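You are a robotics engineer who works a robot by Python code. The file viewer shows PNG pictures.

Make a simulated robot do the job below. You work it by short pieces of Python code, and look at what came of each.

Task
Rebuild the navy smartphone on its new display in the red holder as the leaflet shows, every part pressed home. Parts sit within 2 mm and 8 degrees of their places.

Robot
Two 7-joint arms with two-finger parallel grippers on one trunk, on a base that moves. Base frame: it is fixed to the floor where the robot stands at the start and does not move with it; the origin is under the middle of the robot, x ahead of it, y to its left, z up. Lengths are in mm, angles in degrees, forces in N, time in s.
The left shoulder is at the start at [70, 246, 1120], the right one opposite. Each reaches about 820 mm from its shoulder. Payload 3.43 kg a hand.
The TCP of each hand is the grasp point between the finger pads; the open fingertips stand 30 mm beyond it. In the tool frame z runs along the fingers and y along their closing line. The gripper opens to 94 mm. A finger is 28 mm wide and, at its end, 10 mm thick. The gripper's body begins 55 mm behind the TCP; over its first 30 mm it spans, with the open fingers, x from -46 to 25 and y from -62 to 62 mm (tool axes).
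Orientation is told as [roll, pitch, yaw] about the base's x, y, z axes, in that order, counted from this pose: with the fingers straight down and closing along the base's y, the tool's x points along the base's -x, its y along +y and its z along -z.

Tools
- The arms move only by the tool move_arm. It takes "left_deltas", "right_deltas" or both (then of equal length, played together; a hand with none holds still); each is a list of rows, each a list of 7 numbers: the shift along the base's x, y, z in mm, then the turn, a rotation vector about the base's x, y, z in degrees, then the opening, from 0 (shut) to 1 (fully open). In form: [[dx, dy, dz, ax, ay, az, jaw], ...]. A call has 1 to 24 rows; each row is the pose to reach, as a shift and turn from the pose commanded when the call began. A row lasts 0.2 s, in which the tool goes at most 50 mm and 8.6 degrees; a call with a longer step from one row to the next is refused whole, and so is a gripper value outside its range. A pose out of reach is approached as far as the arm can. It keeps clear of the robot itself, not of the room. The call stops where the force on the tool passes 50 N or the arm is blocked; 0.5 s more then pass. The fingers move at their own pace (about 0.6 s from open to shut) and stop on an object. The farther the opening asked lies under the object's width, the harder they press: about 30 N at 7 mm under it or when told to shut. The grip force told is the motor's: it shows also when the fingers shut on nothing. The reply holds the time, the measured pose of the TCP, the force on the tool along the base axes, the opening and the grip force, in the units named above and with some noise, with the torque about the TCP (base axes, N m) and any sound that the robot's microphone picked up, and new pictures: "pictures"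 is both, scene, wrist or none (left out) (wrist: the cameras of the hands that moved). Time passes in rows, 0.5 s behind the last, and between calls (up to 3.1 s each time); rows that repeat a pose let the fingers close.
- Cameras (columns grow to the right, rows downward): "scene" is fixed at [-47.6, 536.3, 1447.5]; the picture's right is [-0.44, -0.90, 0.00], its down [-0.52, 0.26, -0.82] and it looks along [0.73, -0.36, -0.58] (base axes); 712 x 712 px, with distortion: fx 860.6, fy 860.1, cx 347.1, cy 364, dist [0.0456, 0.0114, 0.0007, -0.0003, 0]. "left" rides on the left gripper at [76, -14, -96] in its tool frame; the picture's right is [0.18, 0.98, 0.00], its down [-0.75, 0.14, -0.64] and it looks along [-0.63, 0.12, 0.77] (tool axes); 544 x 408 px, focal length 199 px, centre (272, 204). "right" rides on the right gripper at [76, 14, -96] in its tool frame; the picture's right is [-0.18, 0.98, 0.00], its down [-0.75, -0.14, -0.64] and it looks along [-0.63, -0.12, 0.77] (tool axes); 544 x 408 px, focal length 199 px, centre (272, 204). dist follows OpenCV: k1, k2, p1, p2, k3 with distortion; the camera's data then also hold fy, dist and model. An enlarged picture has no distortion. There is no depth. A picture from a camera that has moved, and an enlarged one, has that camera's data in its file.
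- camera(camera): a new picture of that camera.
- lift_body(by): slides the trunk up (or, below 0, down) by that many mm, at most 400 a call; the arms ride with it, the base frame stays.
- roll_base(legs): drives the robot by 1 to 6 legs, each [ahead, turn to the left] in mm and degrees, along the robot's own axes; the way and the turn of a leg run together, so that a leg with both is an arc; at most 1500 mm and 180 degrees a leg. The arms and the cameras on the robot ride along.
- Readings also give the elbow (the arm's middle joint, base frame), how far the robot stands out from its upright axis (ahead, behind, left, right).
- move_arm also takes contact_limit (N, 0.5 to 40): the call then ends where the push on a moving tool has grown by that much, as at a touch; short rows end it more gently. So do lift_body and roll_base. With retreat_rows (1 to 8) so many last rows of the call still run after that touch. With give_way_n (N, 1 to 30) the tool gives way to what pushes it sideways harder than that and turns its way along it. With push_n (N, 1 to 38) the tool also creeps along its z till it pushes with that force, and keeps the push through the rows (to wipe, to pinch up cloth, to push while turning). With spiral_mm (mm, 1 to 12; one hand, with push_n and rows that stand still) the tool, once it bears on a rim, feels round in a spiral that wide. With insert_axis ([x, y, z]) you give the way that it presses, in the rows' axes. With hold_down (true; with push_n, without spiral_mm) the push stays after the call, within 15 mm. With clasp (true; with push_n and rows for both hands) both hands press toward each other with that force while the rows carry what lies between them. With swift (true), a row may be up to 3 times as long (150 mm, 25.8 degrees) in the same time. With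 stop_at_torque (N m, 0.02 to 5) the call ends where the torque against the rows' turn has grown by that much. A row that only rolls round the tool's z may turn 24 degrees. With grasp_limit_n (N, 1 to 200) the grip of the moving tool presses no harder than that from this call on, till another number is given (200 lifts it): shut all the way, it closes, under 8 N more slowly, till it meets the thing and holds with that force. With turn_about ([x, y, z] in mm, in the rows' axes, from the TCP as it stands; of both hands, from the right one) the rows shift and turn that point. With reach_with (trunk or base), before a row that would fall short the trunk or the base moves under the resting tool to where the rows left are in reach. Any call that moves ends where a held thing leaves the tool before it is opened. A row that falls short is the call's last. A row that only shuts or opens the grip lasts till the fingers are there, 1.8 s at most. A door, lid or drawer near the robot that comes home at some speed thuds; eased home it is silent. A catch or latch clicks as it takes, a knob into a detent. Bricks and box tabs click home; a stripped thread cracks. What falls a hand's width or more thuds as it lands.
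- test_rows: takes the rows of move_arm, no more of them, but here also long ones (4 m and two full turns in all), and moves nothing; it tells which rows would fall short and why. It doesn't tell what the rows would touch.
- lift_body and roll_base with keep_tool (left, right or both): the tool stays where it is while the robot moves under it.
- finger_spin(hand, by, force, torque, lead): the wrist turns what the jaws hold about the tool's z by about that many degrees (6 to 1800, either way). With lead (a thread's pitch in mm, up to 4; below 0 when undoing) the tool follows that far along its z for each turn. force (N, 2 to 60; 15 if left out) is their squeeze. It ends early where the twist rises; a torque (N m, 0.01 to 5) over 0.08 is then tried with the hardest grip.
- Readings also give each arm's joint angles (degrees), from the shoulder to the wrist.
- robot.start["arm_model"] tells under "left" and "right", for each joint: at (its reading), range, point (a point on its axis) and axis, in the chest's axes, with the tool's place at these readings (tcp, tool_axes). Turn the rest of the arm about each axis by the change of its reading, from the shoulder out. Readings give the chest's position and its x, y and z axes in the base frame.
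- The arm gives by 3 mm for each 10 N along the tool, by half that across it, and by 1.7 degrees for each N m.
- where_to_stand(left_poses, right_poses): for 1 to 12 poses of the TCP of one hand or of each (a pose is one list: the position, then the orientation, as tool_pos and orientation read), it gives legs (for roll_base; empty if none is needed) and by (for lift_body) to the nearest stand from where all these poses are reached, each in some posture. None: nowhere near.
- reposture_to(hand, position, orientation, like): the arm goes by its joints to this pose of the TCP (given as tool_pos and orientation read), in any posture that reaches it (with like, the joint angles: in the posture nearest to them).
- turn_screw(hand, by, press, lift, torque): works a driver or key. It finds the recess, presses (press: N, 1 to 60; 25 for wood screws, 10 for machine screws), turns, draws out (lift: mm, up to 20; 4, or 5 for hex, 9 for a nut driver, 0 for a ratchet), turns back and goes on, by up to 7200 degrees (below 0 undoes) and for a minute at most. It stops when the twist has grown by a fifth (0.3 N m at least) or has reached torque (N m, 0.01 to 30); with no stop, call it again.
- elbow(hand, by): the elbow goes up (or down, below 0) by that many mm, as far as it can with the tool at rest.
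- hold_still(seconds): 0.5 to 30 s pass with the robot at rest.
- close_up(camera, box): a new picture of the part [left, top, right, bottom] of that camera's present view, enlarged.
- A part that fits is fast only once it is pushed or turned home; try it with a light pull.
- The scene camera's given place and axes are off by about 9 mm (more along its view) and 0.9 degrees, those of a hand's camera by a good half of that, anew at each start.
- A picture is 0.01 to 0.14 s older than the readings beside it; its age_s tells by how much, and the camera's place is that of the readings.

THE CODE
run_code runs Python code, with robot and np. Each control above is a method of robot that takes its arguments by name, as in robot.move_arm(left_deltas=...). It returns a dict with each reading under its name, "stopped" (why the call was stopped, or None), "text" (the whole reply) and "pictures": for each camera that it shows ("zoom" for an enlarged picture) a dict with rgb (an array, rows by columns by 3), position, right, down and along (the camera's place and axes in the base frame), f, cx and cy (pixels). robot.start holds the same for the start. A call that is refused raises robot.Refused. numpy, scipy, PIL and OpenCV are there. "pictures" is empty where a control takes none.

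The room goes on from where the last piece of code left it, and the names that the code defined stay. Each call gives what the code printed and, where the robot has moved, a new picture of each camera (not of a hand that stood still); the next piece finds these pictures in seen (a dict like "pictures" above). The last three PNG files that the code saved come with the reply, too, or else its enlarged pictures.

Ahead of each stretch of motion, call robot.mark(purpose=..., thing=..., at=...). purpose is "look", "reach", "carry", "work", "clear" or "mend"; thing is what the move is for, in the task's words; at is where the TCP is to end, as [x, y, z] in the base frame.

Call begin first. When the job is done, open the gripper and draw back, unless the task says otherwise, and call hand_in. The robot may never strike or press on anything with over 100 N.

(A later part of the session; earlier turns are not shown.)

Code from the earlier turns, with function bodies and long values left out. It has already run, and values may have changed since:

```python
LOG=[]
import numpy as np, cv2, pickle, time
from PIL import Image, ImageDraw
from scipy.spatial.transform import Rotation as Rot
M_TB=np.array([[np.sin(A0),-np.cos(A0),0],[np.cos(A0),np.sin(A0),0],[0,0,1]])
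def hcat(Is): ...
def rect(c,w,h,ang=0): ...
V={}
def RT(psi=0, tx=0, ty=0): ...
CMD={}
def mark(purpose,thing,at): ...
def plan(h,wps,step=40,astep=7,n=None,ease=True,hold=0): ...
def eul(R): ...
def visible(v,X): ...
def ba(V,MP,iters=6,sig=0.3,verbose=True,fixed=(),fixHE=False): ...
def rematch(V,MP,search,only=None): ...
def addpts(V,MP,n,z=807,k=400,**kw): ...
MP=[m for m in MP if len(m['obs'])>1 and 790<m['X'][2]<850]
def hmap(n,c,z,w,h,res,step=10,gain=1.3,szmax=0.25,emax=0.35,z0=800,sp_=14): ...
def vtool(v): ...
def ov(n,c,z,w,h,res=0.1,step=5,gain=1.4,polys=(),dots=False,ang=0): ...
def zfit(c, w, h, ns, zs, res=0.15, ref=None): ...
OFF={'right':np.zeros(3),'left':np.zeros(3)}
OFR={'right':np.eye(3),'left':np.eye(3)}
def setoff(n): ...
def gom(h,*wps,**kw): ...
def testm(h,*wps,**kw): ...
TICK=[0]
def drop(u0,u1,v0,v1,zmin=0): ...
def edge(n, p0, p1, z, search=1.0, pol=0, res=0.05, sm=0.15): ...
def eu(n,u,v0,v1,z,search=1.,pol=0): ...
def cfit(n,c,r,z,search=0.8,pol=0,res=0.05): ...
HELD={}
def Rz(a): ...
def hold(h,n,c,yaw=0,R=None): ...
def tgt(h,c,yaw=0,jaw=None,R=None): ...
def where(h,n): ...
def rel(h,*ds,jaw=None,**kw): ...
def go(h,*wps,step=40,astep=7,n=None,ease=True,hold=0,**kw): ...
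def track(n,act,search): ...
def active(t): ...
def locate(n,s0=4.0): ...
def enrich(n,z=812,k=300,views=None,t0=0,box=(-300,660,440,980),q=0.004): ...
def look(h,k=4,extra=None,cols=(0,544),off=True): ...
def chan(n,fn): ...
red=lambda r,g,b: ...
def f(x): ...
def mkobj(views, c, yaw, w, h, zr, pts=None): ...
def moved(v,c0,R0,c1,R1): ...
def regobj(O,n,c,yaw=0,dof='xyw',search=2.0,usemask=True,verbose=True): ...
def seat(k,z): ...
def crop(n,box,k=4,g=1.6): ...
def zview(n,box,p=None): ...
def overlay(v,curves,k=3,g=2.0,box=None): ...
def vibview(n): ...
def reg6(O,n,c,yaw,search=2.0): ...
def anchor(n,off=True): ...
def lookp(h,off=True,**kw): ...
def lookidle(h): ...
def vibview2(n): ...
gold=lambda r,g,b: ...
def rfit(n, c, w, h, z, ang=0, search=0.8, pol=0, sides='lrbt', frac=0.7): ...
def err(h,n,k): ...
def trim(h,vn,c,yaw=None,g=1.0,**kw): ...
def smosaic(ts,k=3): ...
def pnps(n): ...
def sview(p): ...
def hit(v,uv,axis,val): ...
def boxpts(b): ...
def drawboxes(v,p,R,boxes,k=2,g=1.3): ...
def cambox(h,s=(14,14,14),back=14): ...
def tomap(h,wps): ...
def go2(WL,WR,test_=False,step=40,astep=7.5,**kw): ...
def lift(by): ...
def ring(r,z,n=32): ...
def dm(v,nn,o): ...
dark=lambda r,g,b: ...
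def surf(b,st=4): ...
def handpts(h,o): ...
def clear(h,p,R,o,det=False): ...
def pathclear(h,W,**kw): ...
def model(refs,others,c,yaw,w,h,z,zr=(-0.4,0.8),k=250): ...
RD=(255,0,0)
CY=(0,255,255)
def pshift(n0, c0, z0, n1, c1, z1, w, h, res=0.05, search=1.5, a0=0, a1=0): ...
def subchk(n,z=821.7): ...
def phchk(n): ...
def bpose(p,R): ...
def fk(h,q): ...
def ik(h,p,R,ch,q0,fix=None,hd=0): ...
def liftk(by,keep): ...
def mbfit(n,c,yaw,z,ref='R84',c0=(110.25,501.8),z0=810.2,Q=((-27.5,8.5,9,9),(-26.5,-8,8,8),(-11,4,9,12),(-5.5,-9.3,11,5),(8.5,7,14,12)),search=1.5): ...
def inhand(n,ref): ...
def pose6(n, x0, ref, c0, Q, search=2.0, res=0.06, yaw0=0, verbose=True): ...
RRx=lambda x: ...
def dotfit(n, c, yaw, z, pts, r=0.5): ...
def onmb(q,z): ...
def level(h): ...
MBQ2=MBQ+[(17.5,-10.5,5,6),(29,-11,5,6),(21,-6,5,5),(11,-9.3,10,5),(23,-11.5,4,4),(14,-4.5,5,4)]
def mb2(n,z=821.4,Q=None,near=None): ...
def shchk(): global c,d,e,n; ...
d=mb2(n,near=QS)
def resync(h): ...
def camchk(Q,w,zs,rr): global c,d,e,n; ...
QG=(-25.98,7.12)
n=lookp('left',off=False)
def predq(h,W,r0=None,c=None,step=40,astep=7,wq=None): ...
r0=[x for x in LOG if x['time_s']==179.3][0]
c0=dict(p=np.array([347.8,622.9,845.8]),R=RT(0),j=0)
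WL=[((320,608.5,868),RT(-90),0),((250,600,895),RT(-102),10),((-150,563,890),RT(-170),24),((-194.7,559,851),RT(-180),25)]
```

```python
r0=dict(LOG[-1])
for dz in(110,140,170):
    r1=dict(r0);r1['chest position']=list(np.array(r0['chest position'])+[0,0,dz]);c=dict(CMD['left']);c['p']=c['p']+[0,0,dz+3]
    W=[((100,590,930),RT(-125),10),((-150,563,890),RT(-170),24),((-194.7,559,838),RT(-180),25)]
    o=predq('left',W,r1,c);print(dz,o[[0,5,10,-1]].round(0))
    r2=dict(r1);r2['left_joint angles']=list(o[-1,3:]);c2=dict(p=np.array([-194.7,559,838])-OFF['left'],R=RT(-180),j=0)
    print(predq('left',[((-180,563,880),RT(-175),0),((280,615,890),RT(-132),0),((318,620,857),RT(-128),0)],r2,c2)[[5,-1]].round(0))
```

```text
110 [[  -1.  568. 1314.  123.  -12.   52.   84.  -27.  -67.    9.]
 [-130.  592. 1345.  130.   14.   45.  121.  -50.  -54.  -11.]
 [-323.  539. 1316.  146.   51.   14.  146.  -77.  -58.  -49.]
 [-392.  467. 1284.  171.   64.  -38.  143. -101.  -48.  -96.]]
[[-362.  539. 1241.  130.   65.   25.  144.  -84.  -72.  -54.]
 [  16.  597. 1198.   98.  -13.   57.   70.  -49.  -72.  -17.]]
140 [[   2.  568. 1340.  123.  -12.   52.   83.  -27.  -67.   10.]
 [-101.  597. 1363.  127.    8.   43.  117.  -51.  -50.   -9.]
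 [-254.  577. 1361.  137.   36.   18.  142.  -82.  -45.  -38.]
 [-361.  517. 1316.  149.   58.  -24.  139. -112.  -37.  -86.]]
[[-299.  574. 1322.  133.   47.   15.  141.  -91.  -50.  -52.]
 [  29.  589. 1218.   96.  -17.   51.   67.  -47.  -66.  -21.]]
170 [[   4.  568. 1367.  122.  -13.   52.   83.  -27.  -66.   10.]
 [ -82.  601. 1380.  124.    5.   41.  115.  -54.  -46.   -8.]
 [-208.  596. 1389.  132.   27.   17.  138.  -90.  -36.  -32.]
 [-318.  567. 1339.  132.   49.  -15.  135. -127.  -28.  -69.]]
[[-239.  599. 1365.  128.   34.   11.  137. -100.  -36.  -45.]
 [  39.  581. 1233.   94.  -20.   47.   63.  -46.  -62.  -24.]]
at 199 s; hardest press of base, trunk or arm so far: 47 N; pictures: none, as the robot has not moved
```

```python
mark('reach','gold camera',(-194.7,559,838))
lift(150)
WL=[((100,590,940),RT(-125),10),((-165,562,885),RT(-174),24),((-194.7,559,852),RT(-180),25)]
testm('left',*WL);print(predq('left',WL)[[0,5,10,-1]].round(0))
testm('left',*WL,((-194.7,559,836),RT(-180),25))
```

```text
l t=201.2 pos [ 317.36  609.77 1001.1 ] cmd [320.2 613.8 998.4] F [0.44 0.07 0.6 ] T [0.   0.   0.01] open 0.0 grip 16.6
    ['hardest press of base, trunk or arm so far: 47 N', 'stops so far: 1']
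r t=201.2 pos [ 443.49  599.6  1028.2 ] cmd [ 443.8   602.01 1027.9 ] F [-0.82 -0.58 -0.2 ] T [ 0.02  0.03 -0.01] open 90.4 grip 0.0
    ['hardest press of base, trunk or arm so far: 47 N', 'stops so far: 1']
[235.3, -1.6, 1215.2]
16 left hand would fall short: row 12, 13, 14 (row 12: joint 4 at its end (1 is at the shoulder); short by 12.0 mm and 2.0 degrees; another posture of the arm reaches the last pose; with reach_with the robot looks for a place from which the rows are in reach)
[[   2.  571. 1348.  122.  -12.   52.   84.  -28.  -66.   10.]
 [-111.  600. 1372.  127.   11.   43.  120.  -54.  -50.   -9.]
 [-272.  573. 1362.  138.   40.   14.  143.  -86.  -46.  -43.]
 [-355.  519. 1332.  150.   56.  -24.  140. -112.  -36.  -86.]]
17 left hand would fall short: row 13, 14, 15 (row 13: joint 4 at its end (1 is at the shoulder); short by 32.0 mm and 6.0 degrees; another posture of the arm reaches the last pose; with reach_with the robot looks for a place from which the rows are in reach)
at 201 s; hardest press of base, trunk or arm so far: 47 N; pictures: scene, right, left
```

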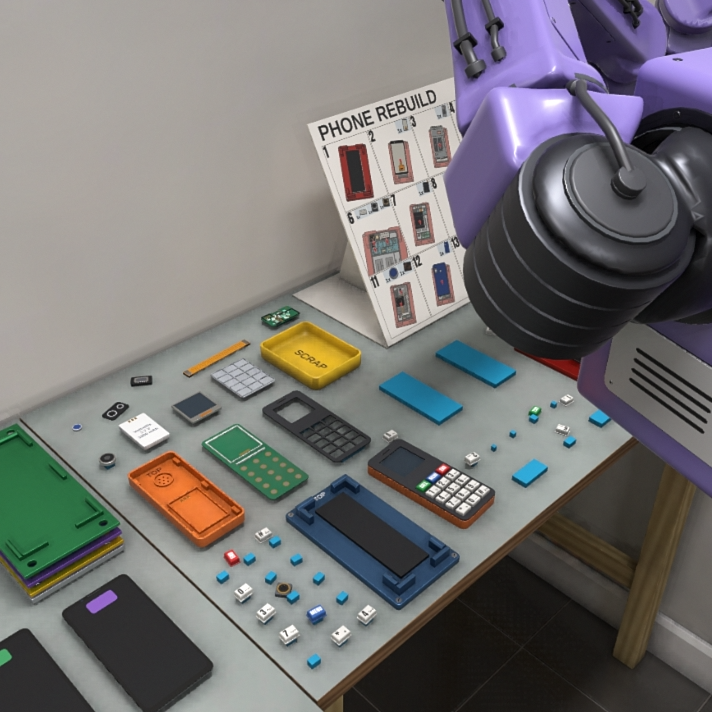

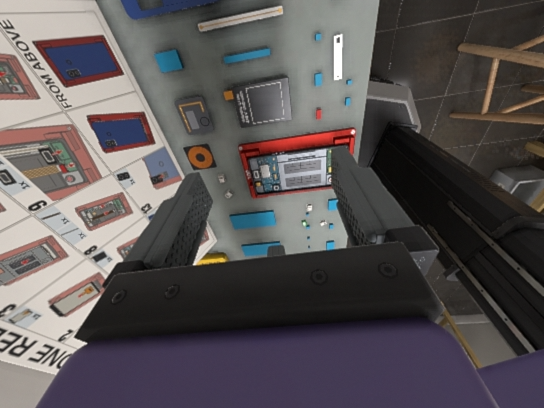

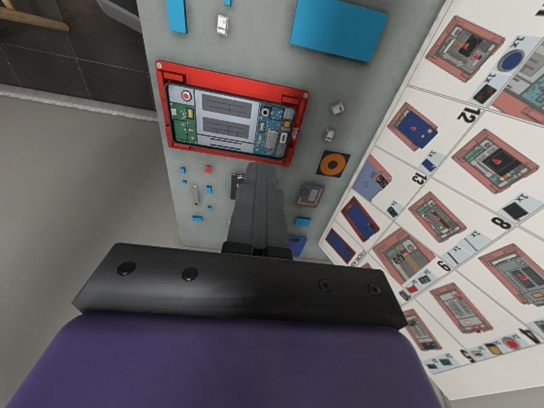

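```python
a=look('right',off=False);b=look('left',off=False)
WL=[((100,620,925),RT(-125),10),((-140,610,876),RT(-168),22),((-190,570,862),RT(-178),25),((-194.7,559,852),RT(-180),25)]
testm('left',*WL);print(predq('left',WL)[[0,5,10,-1]].round(0))
testm('left',*WL,((-194.7,559,836),RT(-180),25))
Image.new('RGB',(8,8)).save('a.png')
```

```text
R109 pts 223 res 0.22 TCP [ 446.32  597.99 1030.6 ] ori [-0.27 -0.53 92.06] OFF [ 2.52 -4.02  2.7 ]
L18 pts 122 res 0.13 TCP [ 320.22  607.21 1003.32] ori [  0.1   -0.22 -90.46] OFF [ 0.02 -6.59  4.92]
17 every row is in reach
[[   4.  572. 1345.  121.  -12.   52.   83.  -28.  -67.   10.]
 [-103.  609. 1356.  123.   10.   43.  113.  -52.  -51.  -11.]
 [-254.  596. 1341.  129.   38.   21.  132.  -80.  -46.  -45.]
 [-370.  507. 1322.  154.   60.  -27.  140. -110.  -40.  -88.]]
17 every row is in reach
at 201 s; hardest press of base, trunk or arm so far: 47 N; pictures: scene, a.png
```

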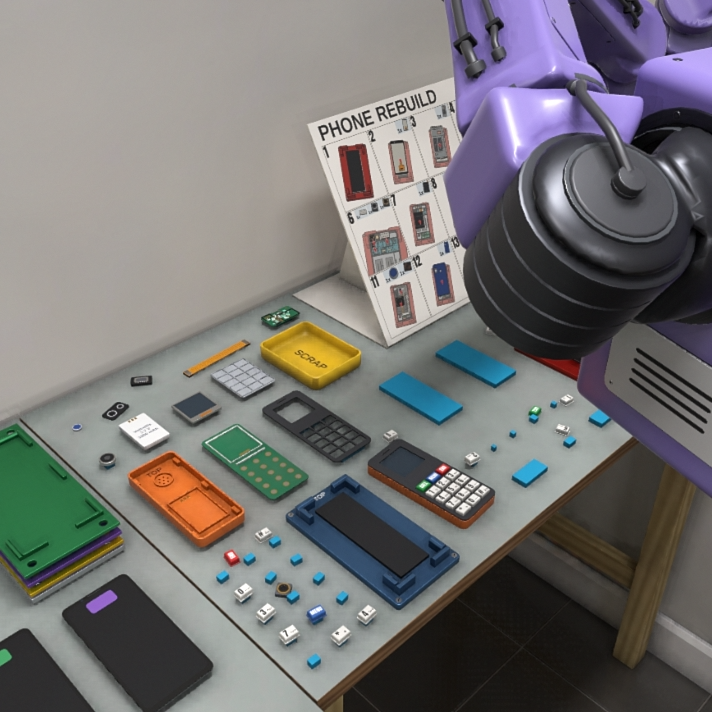

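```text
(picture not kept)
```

```python
r=gom('left',*WL,hold=1);print(M_TB@r['left_elbow'],r['left_joint angles'])
n=look('left')
ov(n,(-195,563),807,60,60,0.07,5,1.4).save('a.png')
```

```text
l t=205.2 pos [-198.19  558.27  848.7 ] cmd [-196.2  563.5  846.5] F [-0.25 -0.44  0.6 ] T [0.   0.01 0.01] open 24.6 grip 0.1
    ['hardest press of base, trunk or arm so far: 47 N', 'stops so far: 1']
[-367.16  512.96 1329.6 ] [151.3, 58.7, -25.2, 139.4, -110.1, -38.5, -87.6]
few points 7
few points 4
L19 pts 4 res 9.00 TCP [-192.94  558.42  850.54] ori [  0.1   0.3 179.8] OFF [ 3.26 -5.08  4.04]
at 205 s; hardest press of base, trunk or arm so far: 47 N; pictures: scene, left, a.png
```

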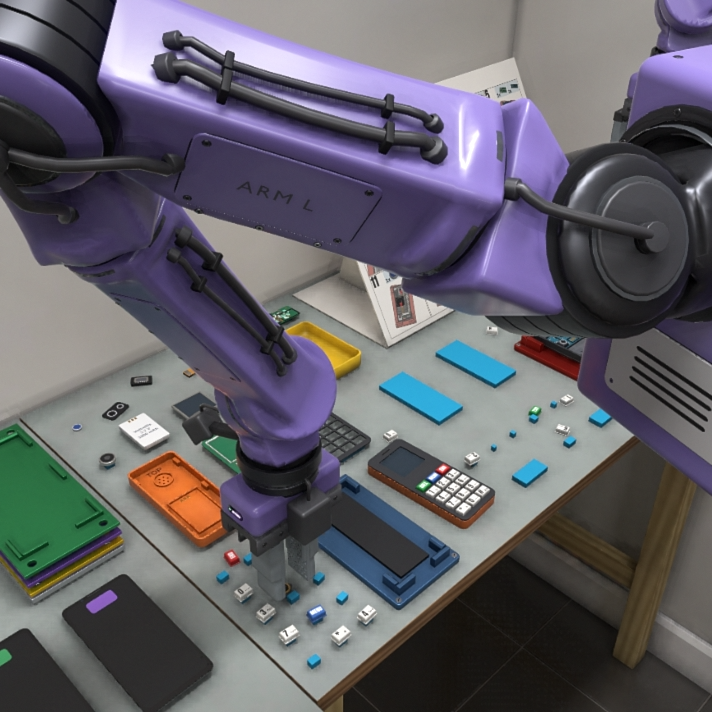

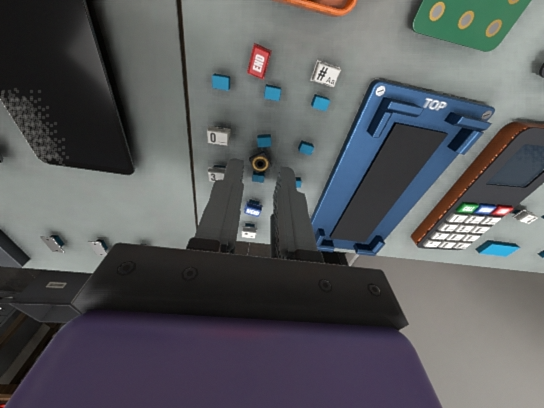

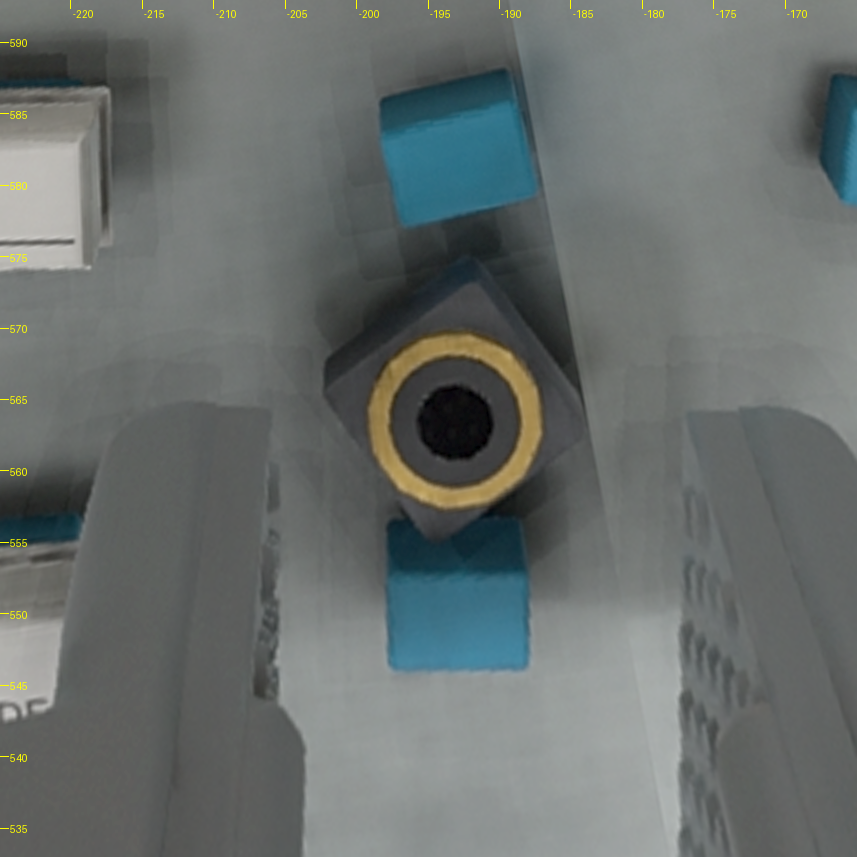

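```python
def localmap(n,others,z,box,k=400,search=6):
    new=addpts(V,MP,n,z,k,box=box,q=0.003)
    rematch(V,new,search,only=others);g=[m for m in new if len(m['obs'])>1];print(len(new),len(g))
    old=[m for m in active(V[n]['t']) if n in m['obs'] and len(m['obs'])>2]
    ba(V,g+old,8,verbose=False,fixed=[a for a in V if a!=n],fixHE=True)
    rematch(V,new,2.0,only=others);g=[m for m in new if len(m['obs'])>1]
    ba(V,g+old,8,verbose=False,fixed=[a for a in V if a!=n],fixHE=True)
    bad={id(m) for m in new if len(m['obs'])<2 or not 795<m['X'][2]<850};MP[:]=[m for m in MP if id(m) not in bad]
    g=[m for m in new if id(m) not in bad];print('good',sum(m['sz']<0.5 and m['e']<0.6 for m in g),'sz',np.median([m['sz'] for m in g]),'e',np.median([m['e'] for m in g]));return g
print([k for k in V if 'img' in V[k] and visible(V[k],np.array([[-100.,620,810]])).all()])
g=localmap('L19',['L0','L1','L2','L3','L4','L5','L18'],811,(-300,30,470,760))
print(vtool(V['L19'])[0],eul(vtool(V['L19'])[1]),V['L19']['o'])
hmap('L19',(-150,600),808,260,200,0.2,20,szmax=1.0,emax=0.6).save('a.png')
```

```text
['L0', 'R40', 'R41', 'R42', 'L19']
303 72
good 54 sz 0.32755791552352764 e 0.13759295766418198
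[-194.74  558.78  851.84] [ -0.1    0.17 179.87] [-202.54  641.14  947.25]
at 205 s; hardest press of base, trunk or arm so far: 47 N; pictures: a.png
```

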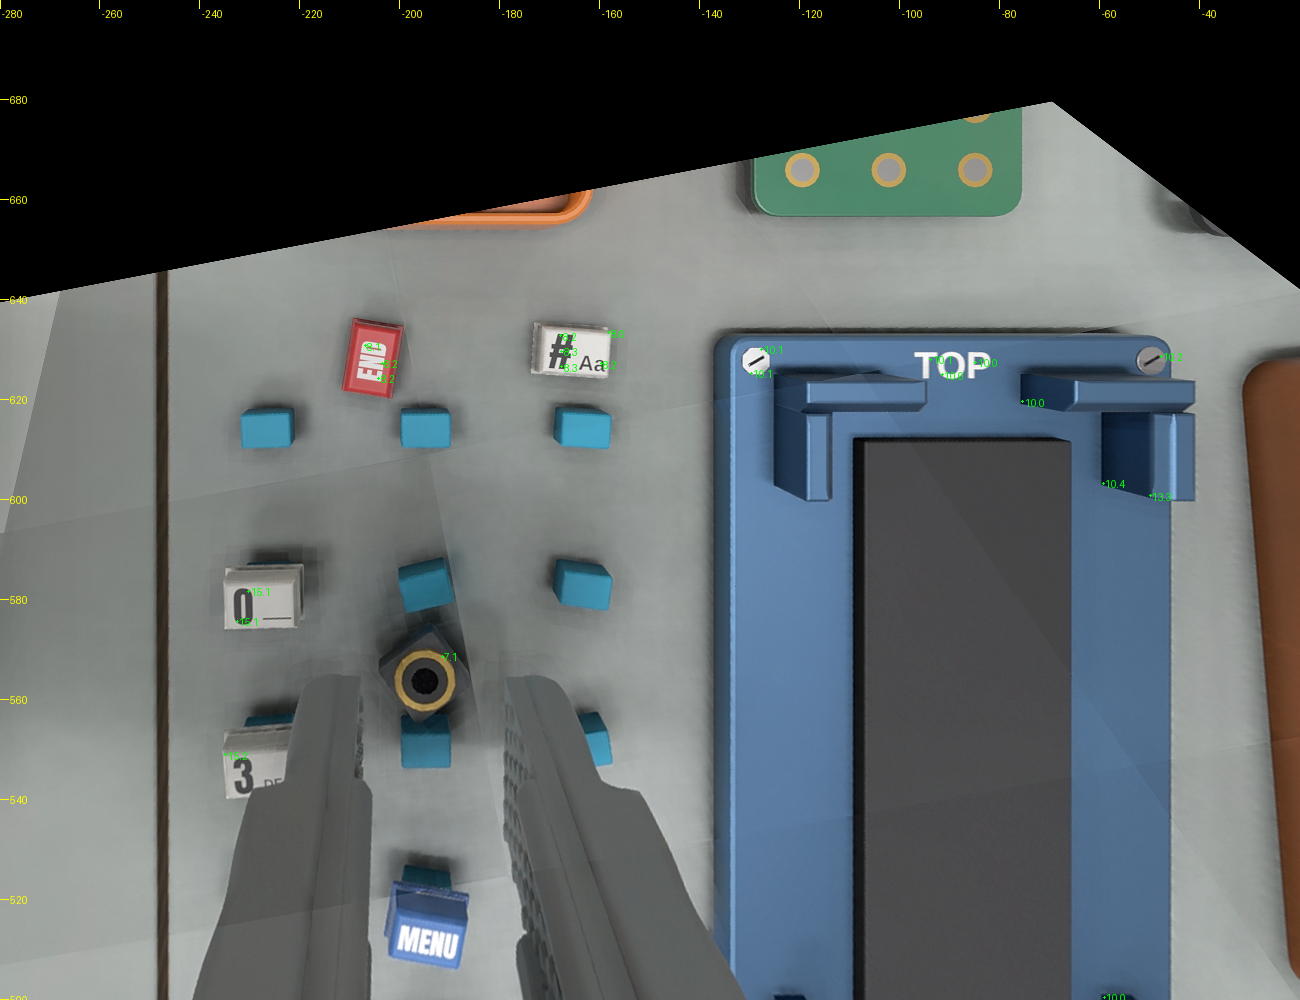

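```python
print(locate('L19',2.0),setoff('L19')[0],OFF['left'])
print(zfit((-195,563.8),10,10,['L19','L0'],np.arange(805,810,0.05),0.1))
for z in(807.3,):
    print(cfit('L19',(-194.9,564.0),4.6,z,0.5),cfit('L19',(-194.9,564.0),2.7,z,0.5),cfit('L0',(-194.9,564.0),4.6,z,0.6))
print('ped',eu('L19',-199.7,547.5,552,808.1,0.7),eu('L19',-189.8,547.5,552,808.1,0.7))
hcat([ov('L19',(-195,561),806.2,26,36,0.04,2,1.9,polys=[(rect((-194.95,563.9),14,14,38),RD)]),ov('L19',(-195,561),807.3,26,36,0.04,2,1.9),ov('L0',(-195,561),806.2,26,36,0.04,2,1.4,polys=[(rect((-194.95,563.9),14,14,38),RD)])]).save('a.png')
```

```text
(55, np.float64(0.04230806292974854)) [-194.74  558.77  851.83] [ 1.46 -4.73  5.33]
(807.15, 0.96)
[-194.98  563.42    4.69    0.01] [-194.98  563.34    2.67    0.03] [-194.96  563.29    4.64    0.03]
ped -199.81013 -189.78735
at 205 s; hardest press of base, trunk or arm so far: 47 N; pictures: a.png
```

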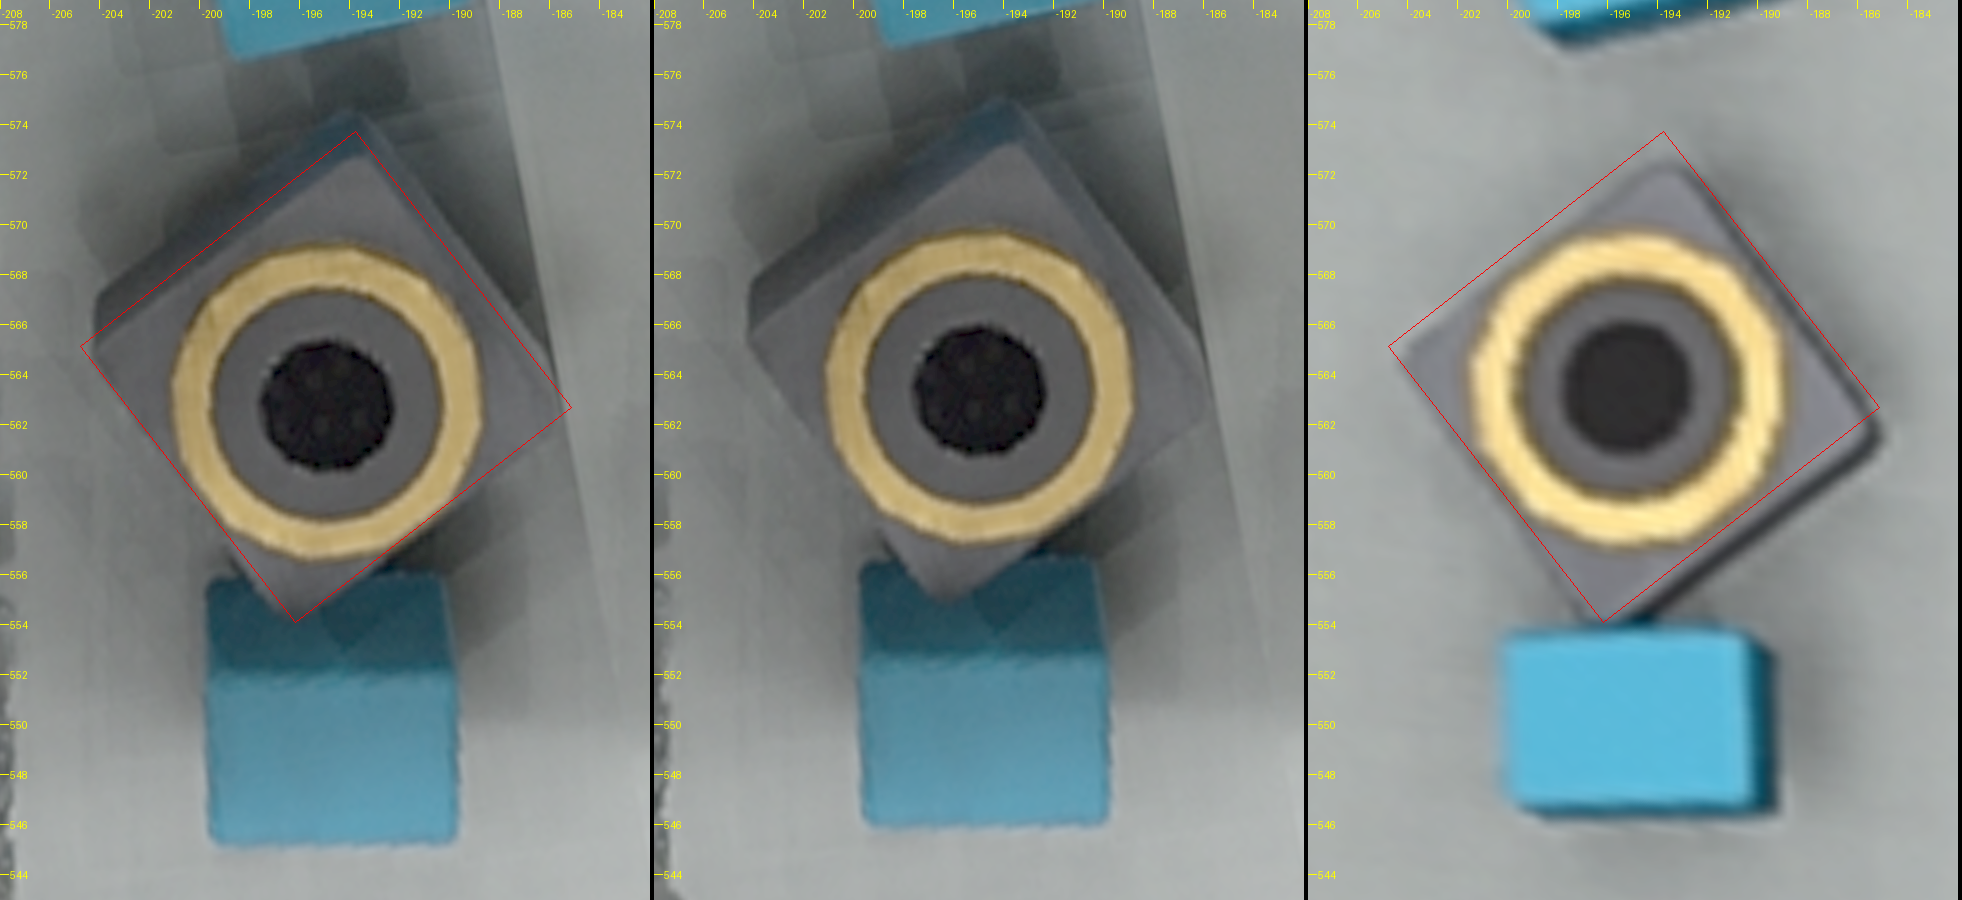

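```python
r=gom('left',((-194.95,559.3,845),RT(-180),19),((-194.95,559.3,838.7),RT(-180),16.5),step=5,hold=1)
n=look('left')
ov(n,(-195,563),806.2,40,40,0.05,2,1.9,polys=[(rect((-194.97,563.35),14,14,38),RD)]).save('a.png')
```

```text
l t=207.2 pos [-199.99  558.85  835.3 ] cmd [-196.41  564.03  833.37] F [ 0.38 -0.12  0.7 ] T [ 0.   -0.02 -0.01] open 17.8 grip 0.0
    ['hardest press of base, trunk or arm so far: 47 N', 'stops so far: 1']
L20 pts 48 res 0.10 TCP [-196.01  560.15  839.37] ori [  0.09   0.17 179.89] OFF [ 0.4  -3.88  6.01]
at 207 s; hardest press of base, trunk or arm so far: 47 N; pictures: scene, left, a.png
```

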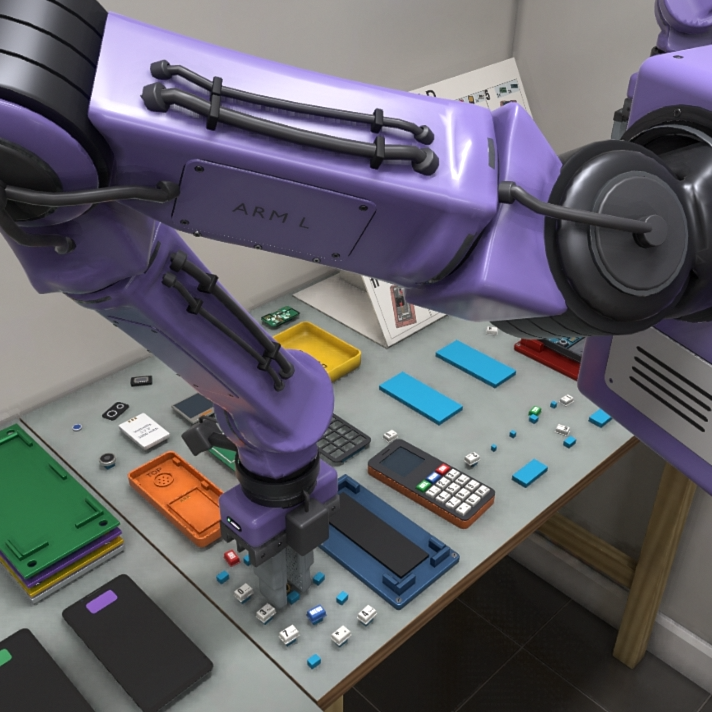

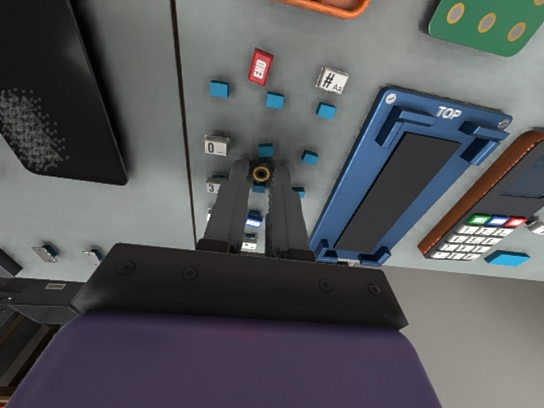

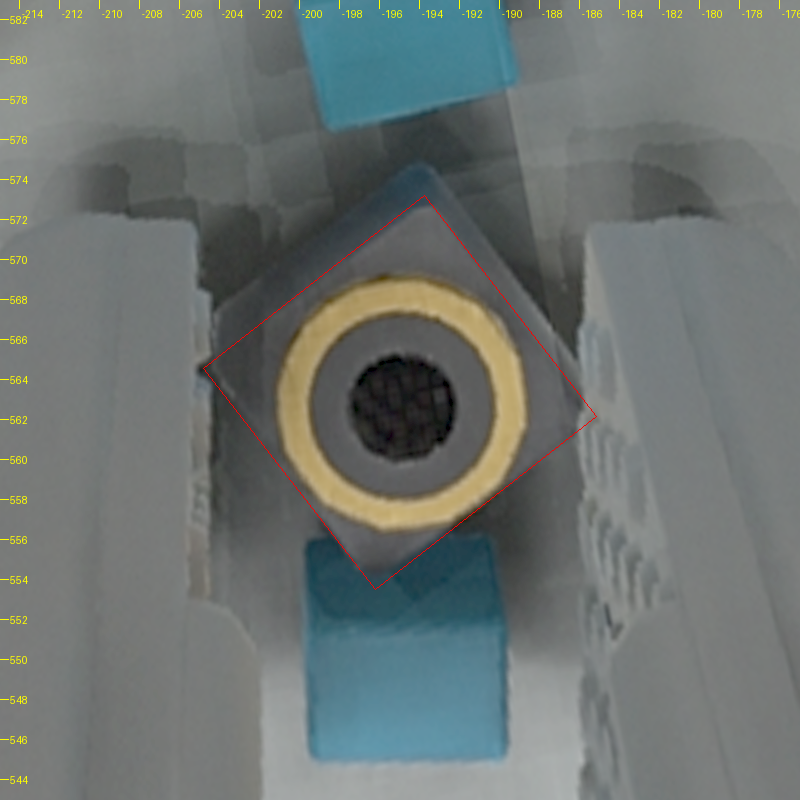

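```python
r=go('left',(CMD['left']['p']+[0.45,-0.3,-0.3],None,14.4),(CMD['left']['p']+[0.45,-0.3,-2.6],None,14.4),n=4,ease=False,hold=2);print(r['left_mean force'])
n=look('left',off=False)
ov(n,(-195,563),806.2,40,40,0.05,2,1.9,polys=[(rect((-194.97,563.35),14,14,38),RD)]).save('a.png')
```

```text
l t=208.6 pos [-198.54  558.8   834.5 ] cmd [-195.96  563.73  830.77] F [ 0.67 -1.16  1.5 ] T [ 0.01  0.04 -0.01] open 14.8 grip 0.0
    ['hardest press of base, trunk or arm so far: 47 N', 'stops so far: 1']
[-0.1, 0.62, 1.07]
L21 pts 45 res 0.10 TCP [-195.14  559.39  837.25] ori [ -0.11   0.12 179.91] OFF [ 0.83 -4.34  6.48]
at 209 s; hardest press of base, trunk or arm so far: 47 N; pictures: scene, left, a.png
```

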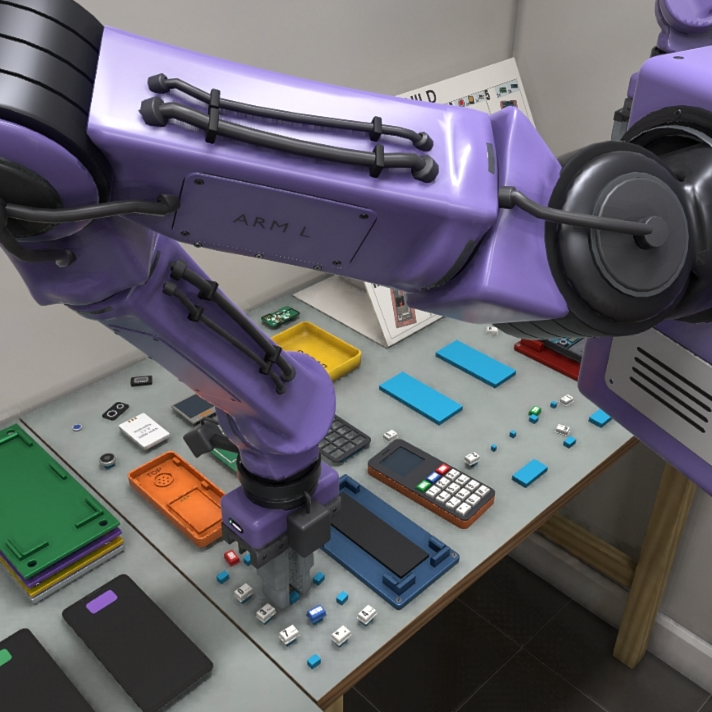

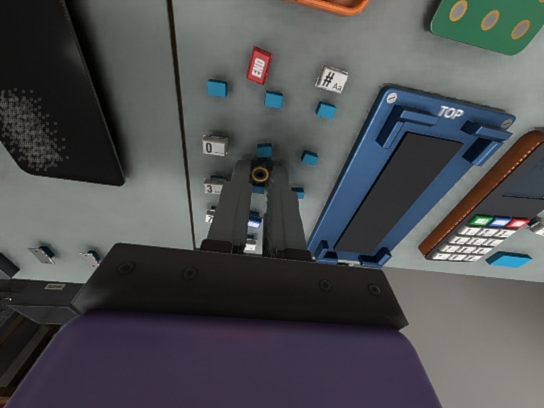

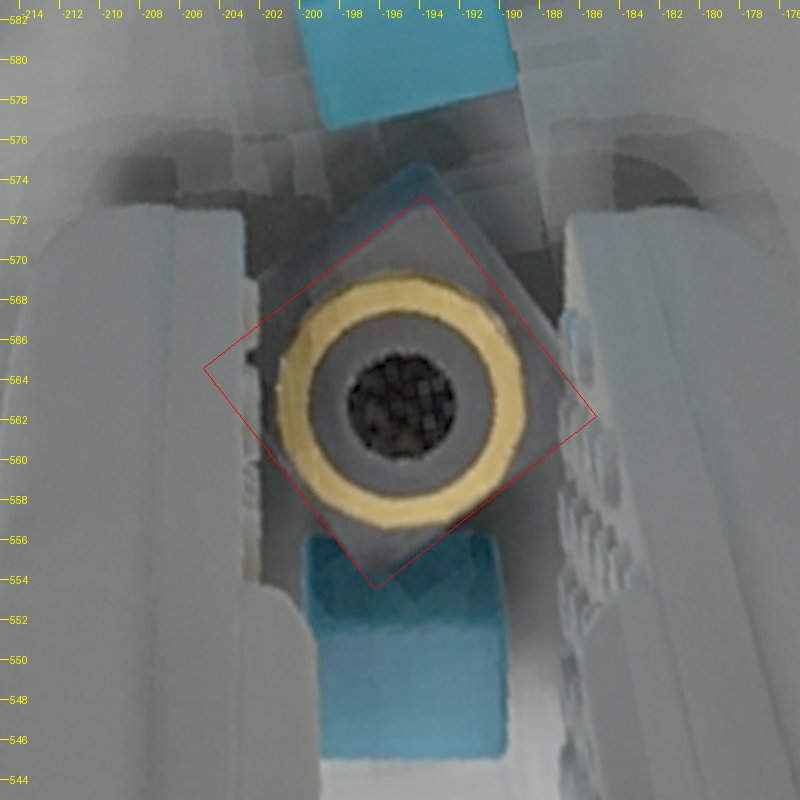

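```python
r=go('left',(CMD['left']['p']+[-0.15,0,0.1],None,0),n=2,ease=False,grasp_limit_n=8,hold=4)
ngL=look('left',off=False)
cg=cfit(ngL,(-194.97,563.35),4.68,807.15,0.6);print(cg)
A=ov(ngL,(-195,563),806.1,32,36,0.05,2,1.9,polys=[(rect(cg[:2],14,14,38),RD)])
A.save('a.png')
if r['left_opening']>10.5:
    drop(-206,-184,553,575,804)
    mark('carry','gold camera',(318,620,858.5))
    r=rel('left',(0,0.5,4),n=2,hold=1)
    n=look('left');print(cfit(inhand(n,ngL),cg[:2],4.68,807.15,0.6))
    B=ov('_t',(-195,563),806.1,32,36,0.05,2,1.9,polys=[(rect(cg[:2],14,14,38),RD)]);del V['_t']
    hcat([A,B]).save('a.png')
```

```text
l t=210.4 pos [-198.6   558.93  834.5 ] cmd [-196.11  563.73  830.87] F [ 0.44 -0.25  0.6 ] T [-0.01 -0.01 -0.03] open 11.3 grip 10.4
    ['hardest press of base, trunk or arm so far: 47 N', 'stops so far: 1']
L22 pts 45 res 0.09 TCP [-195.21  559.59  837.29] ori [ -0.09   0.11 179.9 ] OFF [ 0.9  -4.13  6.43]
[-194.88  563.45    4.69    0.  ]
l t=211.2 pos [-198.73  559.18  838.5 ] cmd [-196.11  564.23  834.87] F [ 0.31  0.32 -0.2 ] T [ 0.01  0.04 -0.01] open 11.3 grip 10.5
    ['hardest press of base, trunk or arm so far: 47 N', 'stops so far: 1']
L23 pts 46 res 0.15 TCP [-195.12  559.28  840.86] ori [ -0.65   0.02 179.93] OFF [ 0.99 -4.94  5.99]
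[-194.88  563.44    4.7     0.01]
at 211 s; hardest press of base, trunk or arm so far: 47 N; pictures: scene, left, a.png
```

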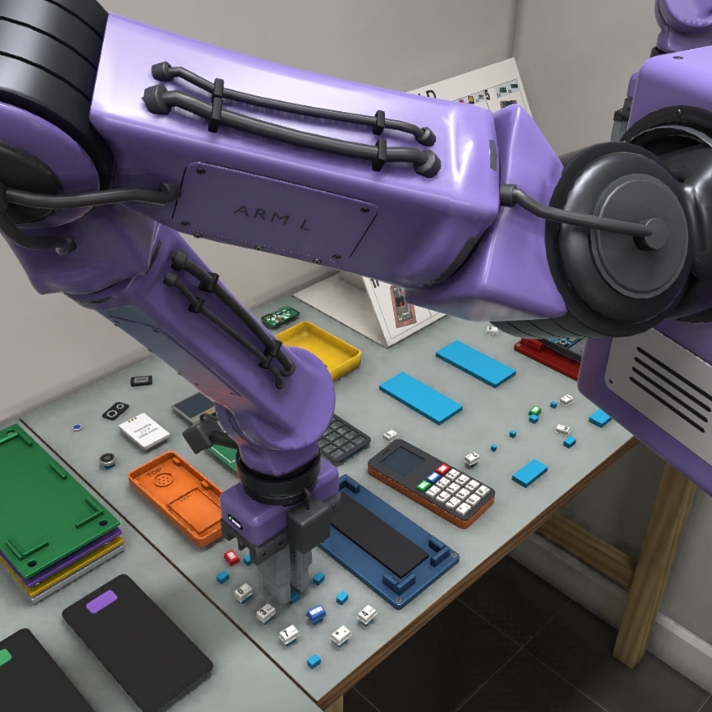

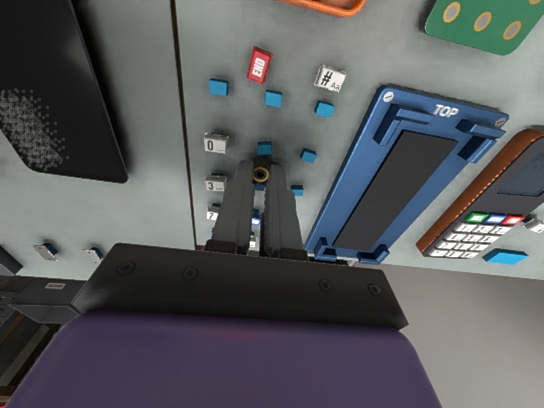

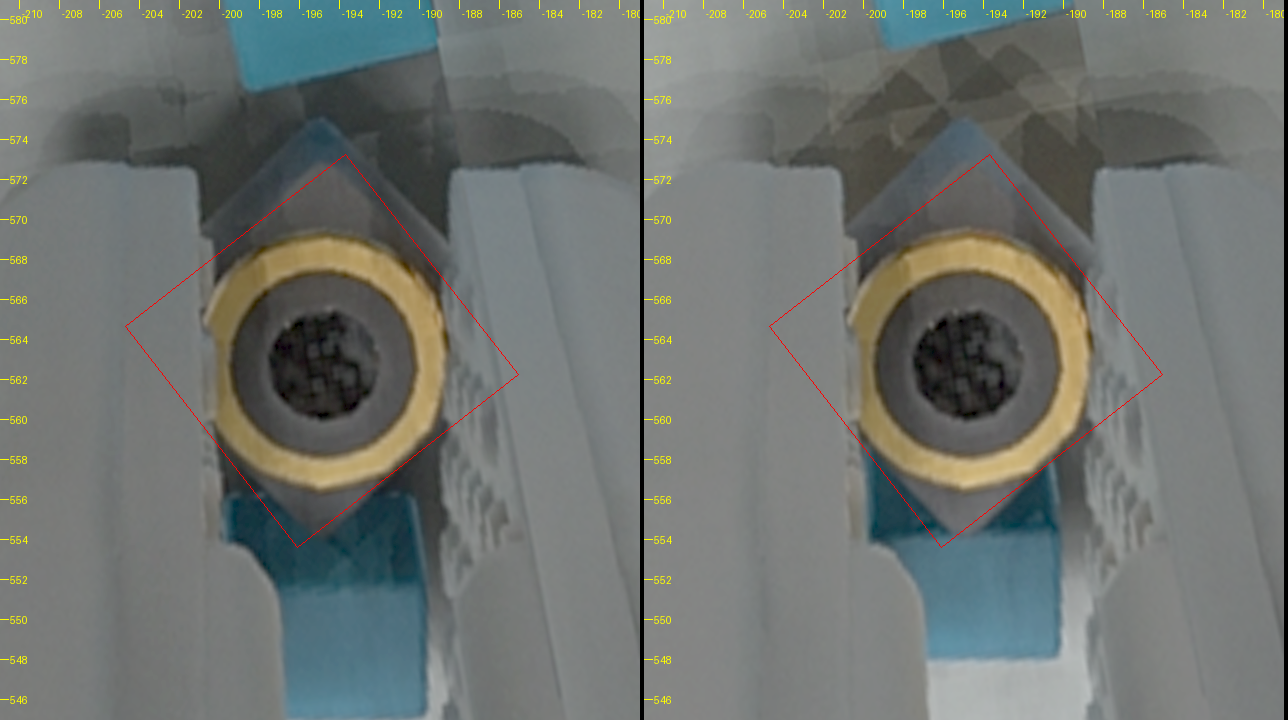

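```python
v=V['L22'];c=cg[:2];an=[]
for a0,(s0,s1) in((45,(1.5,6)),(135,(-6,-1.5)),(225,(1.5,6)),(315,(-6,-1.5))):
    nx=Rz(a0)[:2,0];t=Rz(a0)[:2,1];z=806.1
    e=[edge('L23' if 0 else 'L22',c+7*nx+t*s,c+7*nx+t*(s+2),z,0.6)[0] for s in(s0,s1-2)];an.append(e);print(a0,np.round(e,2))
hold('left','L22',(cg[0],cg[1],807.15),45-90);level('left')
OFF['left']=np.array([0.3,-5.2,5.8]);OFR['left']=vtool(V['L22'])[1]@V['L22']['cmd']['R'].T
p,R,_=tgt('left',onmb(QG,834),0);print(p,eul(R))
WL=[((-192,568,860),RT(-179),0),((-140,612,878),RT(-174),0),((100,622,895),RT(-155),0),((292,620,884),R,0),(p,R,0)]
testm('left',*WL);print(predq('left',WL)[[0,5,10,-1]].round(0))
testm('left',*WL,(p-[0,0,14],R,0))
```

```text
45 [-0.1  -0.01]
135 [-0.08 -0.14]
225 [-0.62 -0.14]
315 [-0.28 -0.55]
in hand [ 3.81  0.27 30.15]
[316.57 620.76 864.15] [   0.     0.  -135.1]
17 every row is in reach
[[-359.  515. 1337.  152.   57.  -23.  139. -103.  -39.  -90.]
 [-274.  594. 1327.  127.   43.   21.  131.  -83.  -49.  -63.]
 [-110.  629. 1315.  114.   12.   43.  110.  -62.  -52.  -40.]
 [  33.  588. 1232.   97.  -18.   49.   66.  -45.  -65.  -30.]]
17 every row is in reach
at 211 s; hardest press of base, trunk or arm so far: 47 N; pictures: scene
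```

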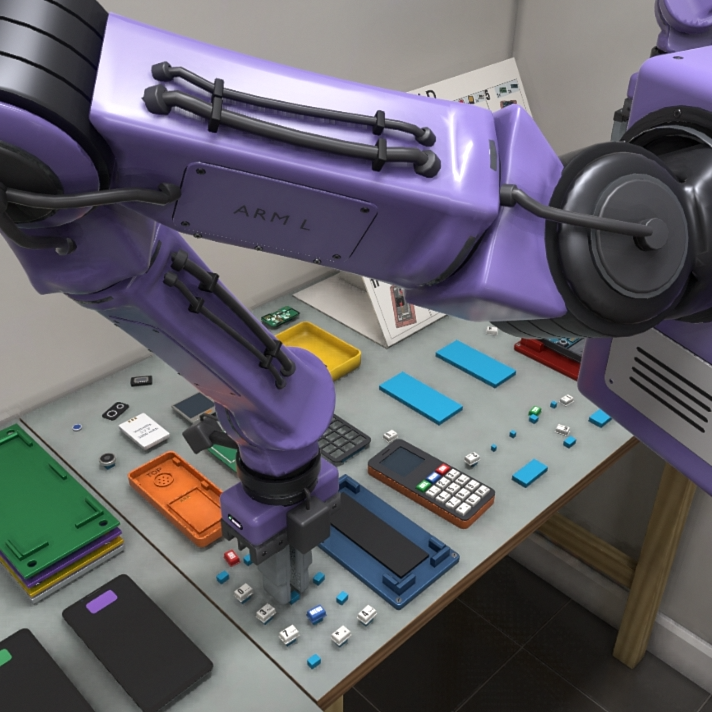

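```python
r=gom('left',*WL,hold=1)
def goldchk(off=True):
    global n,c,e,d
    n=lookp('left',off=off);c,e=where('left',n);d=mb2(n,Q=MBQ2+[(-29,-11,4,4),(-32.5,-8.5,3,4),(-28,13,6,4),(-5,-9,8,5),(-1,-3.5,8,4),(-30,12.5,4,4)]);print(c,e,'ERR',c-onmb(QG,826.55),LOG[-1]['left_joint angles'])
    print('lens',cfit(n,c[:2],4.68,c[2],0.6))
    hcat([ov(n,c[:2]+[0,0],c[2]-1.05,36,36,0.045,2,1.8,polys=[(rect(c[:2],14,14,e[2]),RD)]),ov(n,c[:2]+[0,0],822.5,36,36,0.045,2,1.8,polys=[(rect(onmb(QG,0)[:2],14.85,14.85),CY)])]).save('a.png')
goldchk()
```

```text
l t=215.2 pos [313.11 620.62 861.8 ] cmd [316.27 625.96 858.35] F [-0.03  0.22 -0.5 ] T [-0.03 -0.02  0.02] open 11.3 grip 10.8
    ['hardest press of base, trunk or arm so far: 47 N', 'stops so far: 1']
L24 pts 149 res 0.23 TCP [315.83 619.92 865.35] ori [  -0.2    -0.   -134.95] OFF [-0.44 -6.04  7.01]
  phone pts 50 res 0.14 seen at [ 0.55 -0.57 -0.09 -0.02 -0.17 -0.19] TCP [315.23 620.39 865.54] [  -0.34   -0.11 -134.76] OFF [-1.04 -5.57  7.19]
L24 2 board offset [0.08 0.07] spread [0.06 0.08]
[312.54 623.34 835.42] [0.16 0.32 0.34] ERR [-1.52 -0.3   8.87] [96.9, -17.4, 49.6, 66.3, -45.2, -64.9, -29.0]
lens [312.41 623.45   4.68   0.01]
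at 215 s; hardest press of base, trunk or arm so far: 47 N; pictures: scene, left, a.png
```

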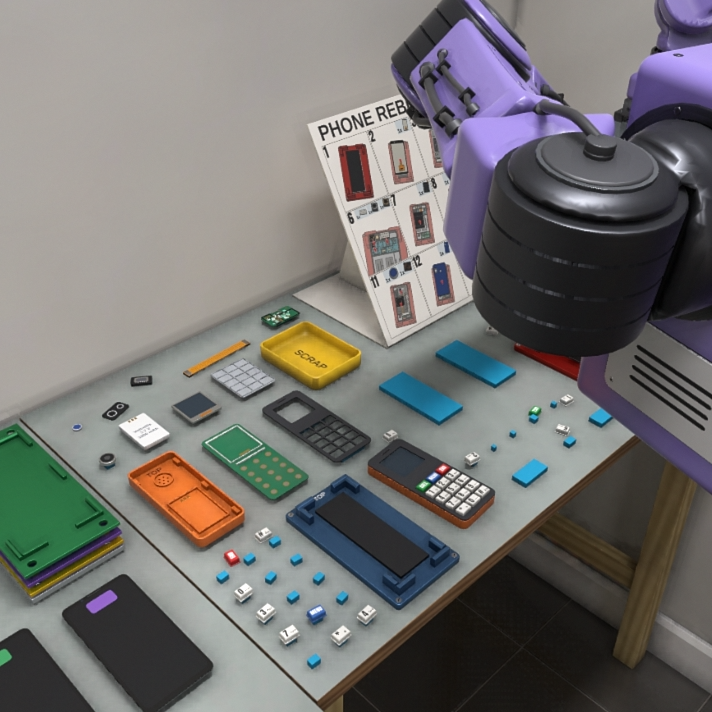

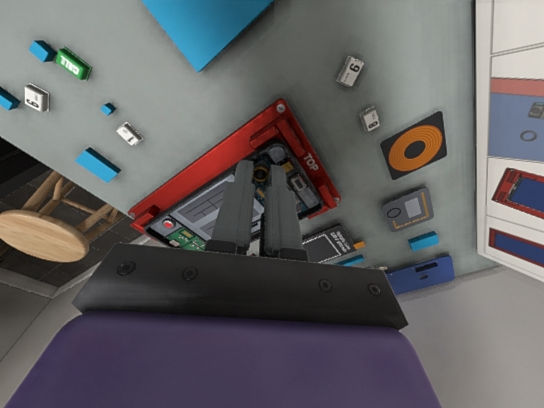

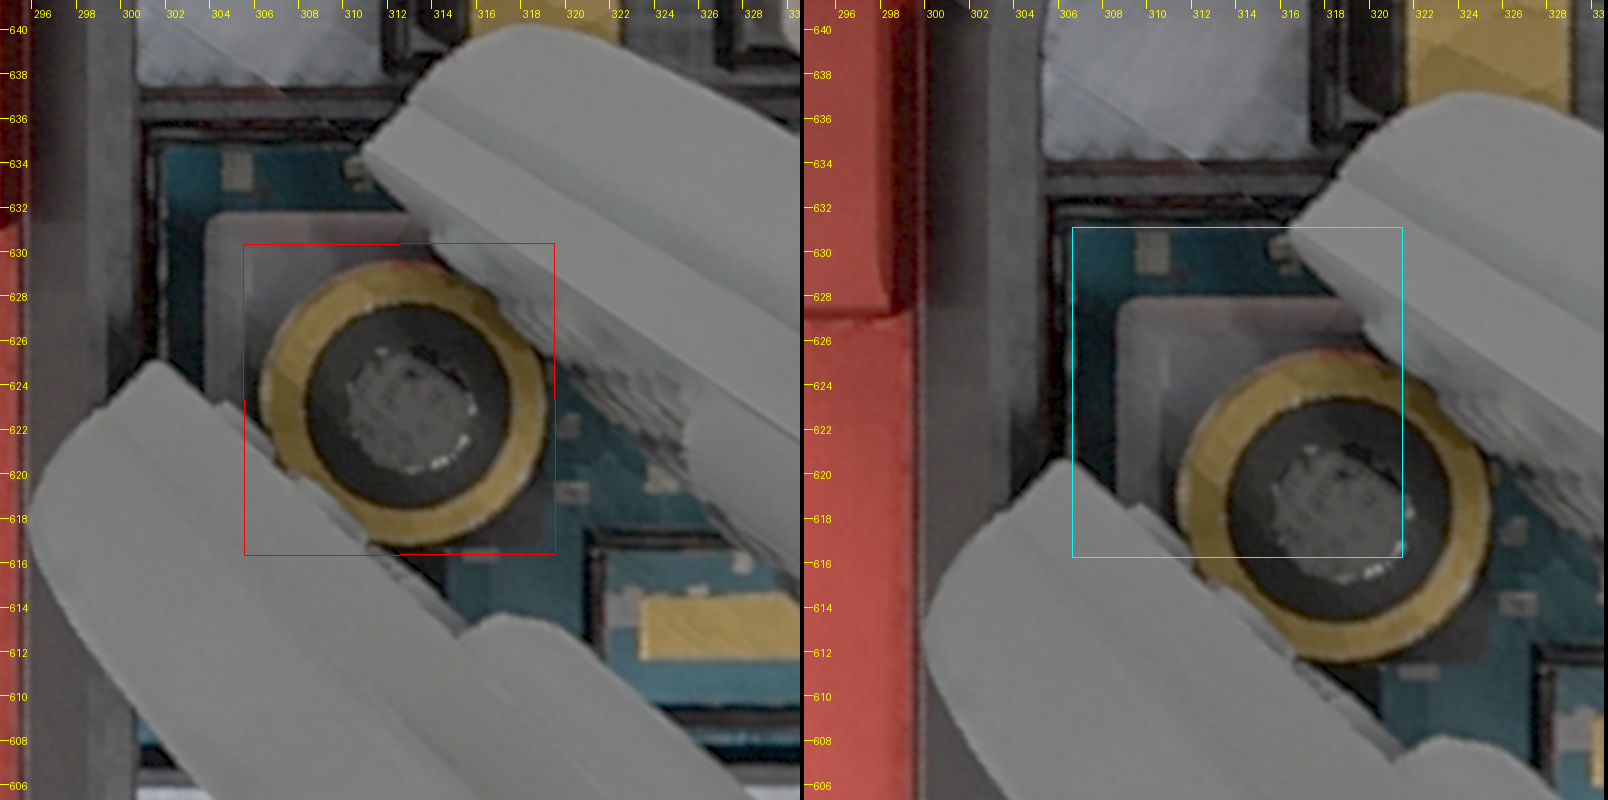

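```python
HELD['left']=(HELD['left'][0]+[0,0,0.25],HELD['left'][1])
r=rel('left',(1.3,0.25,-2),(1.45,0.3,-5.7),n=3,hold=1)
goldchk()
```

```text
l t=216.4 pos [316.32 621.78 856.8 ] cmd [317.72 626.26 852.65] F [-0.91 -0.86 -0.1 ] T [-0.03 -0.01  0.01] open 11.3 grip 10.3
    ['hardest press of base, trunk or arm so far: 47 N', 'stops so far: 1']
L25 pts 131 res 0.27 TCP [317.94 620.84 858.93] ori [  -0.23    0.07 -134.96] OFF [ 0.23 -5.42  6.29]
  phone pts 57 res 0.16 seen at [ 0.54 -0.53 -0.06 -0.01 -0.21 -0.17] TCP [317.38 621.3  859.09] [  -0.39   -0.08 -134.79] OFF [-0.34 -4.96  6.44]
L25 1 board offset [ 0.49 -0.3 ] spread [0. 0.]
[314.69 624.28 828.72] [0.22 0.33 0.31] ERR [0.62 0.64 2.17] [94.6, -16.4, 52.1, 65.3, -48.4, -67.2, -27.6]
lens [314.68 624.29   4.69   0.01]
at 216 s; hardest press of base, trunk or arm so far: 47 N; pictures: scene, left, a.png
```

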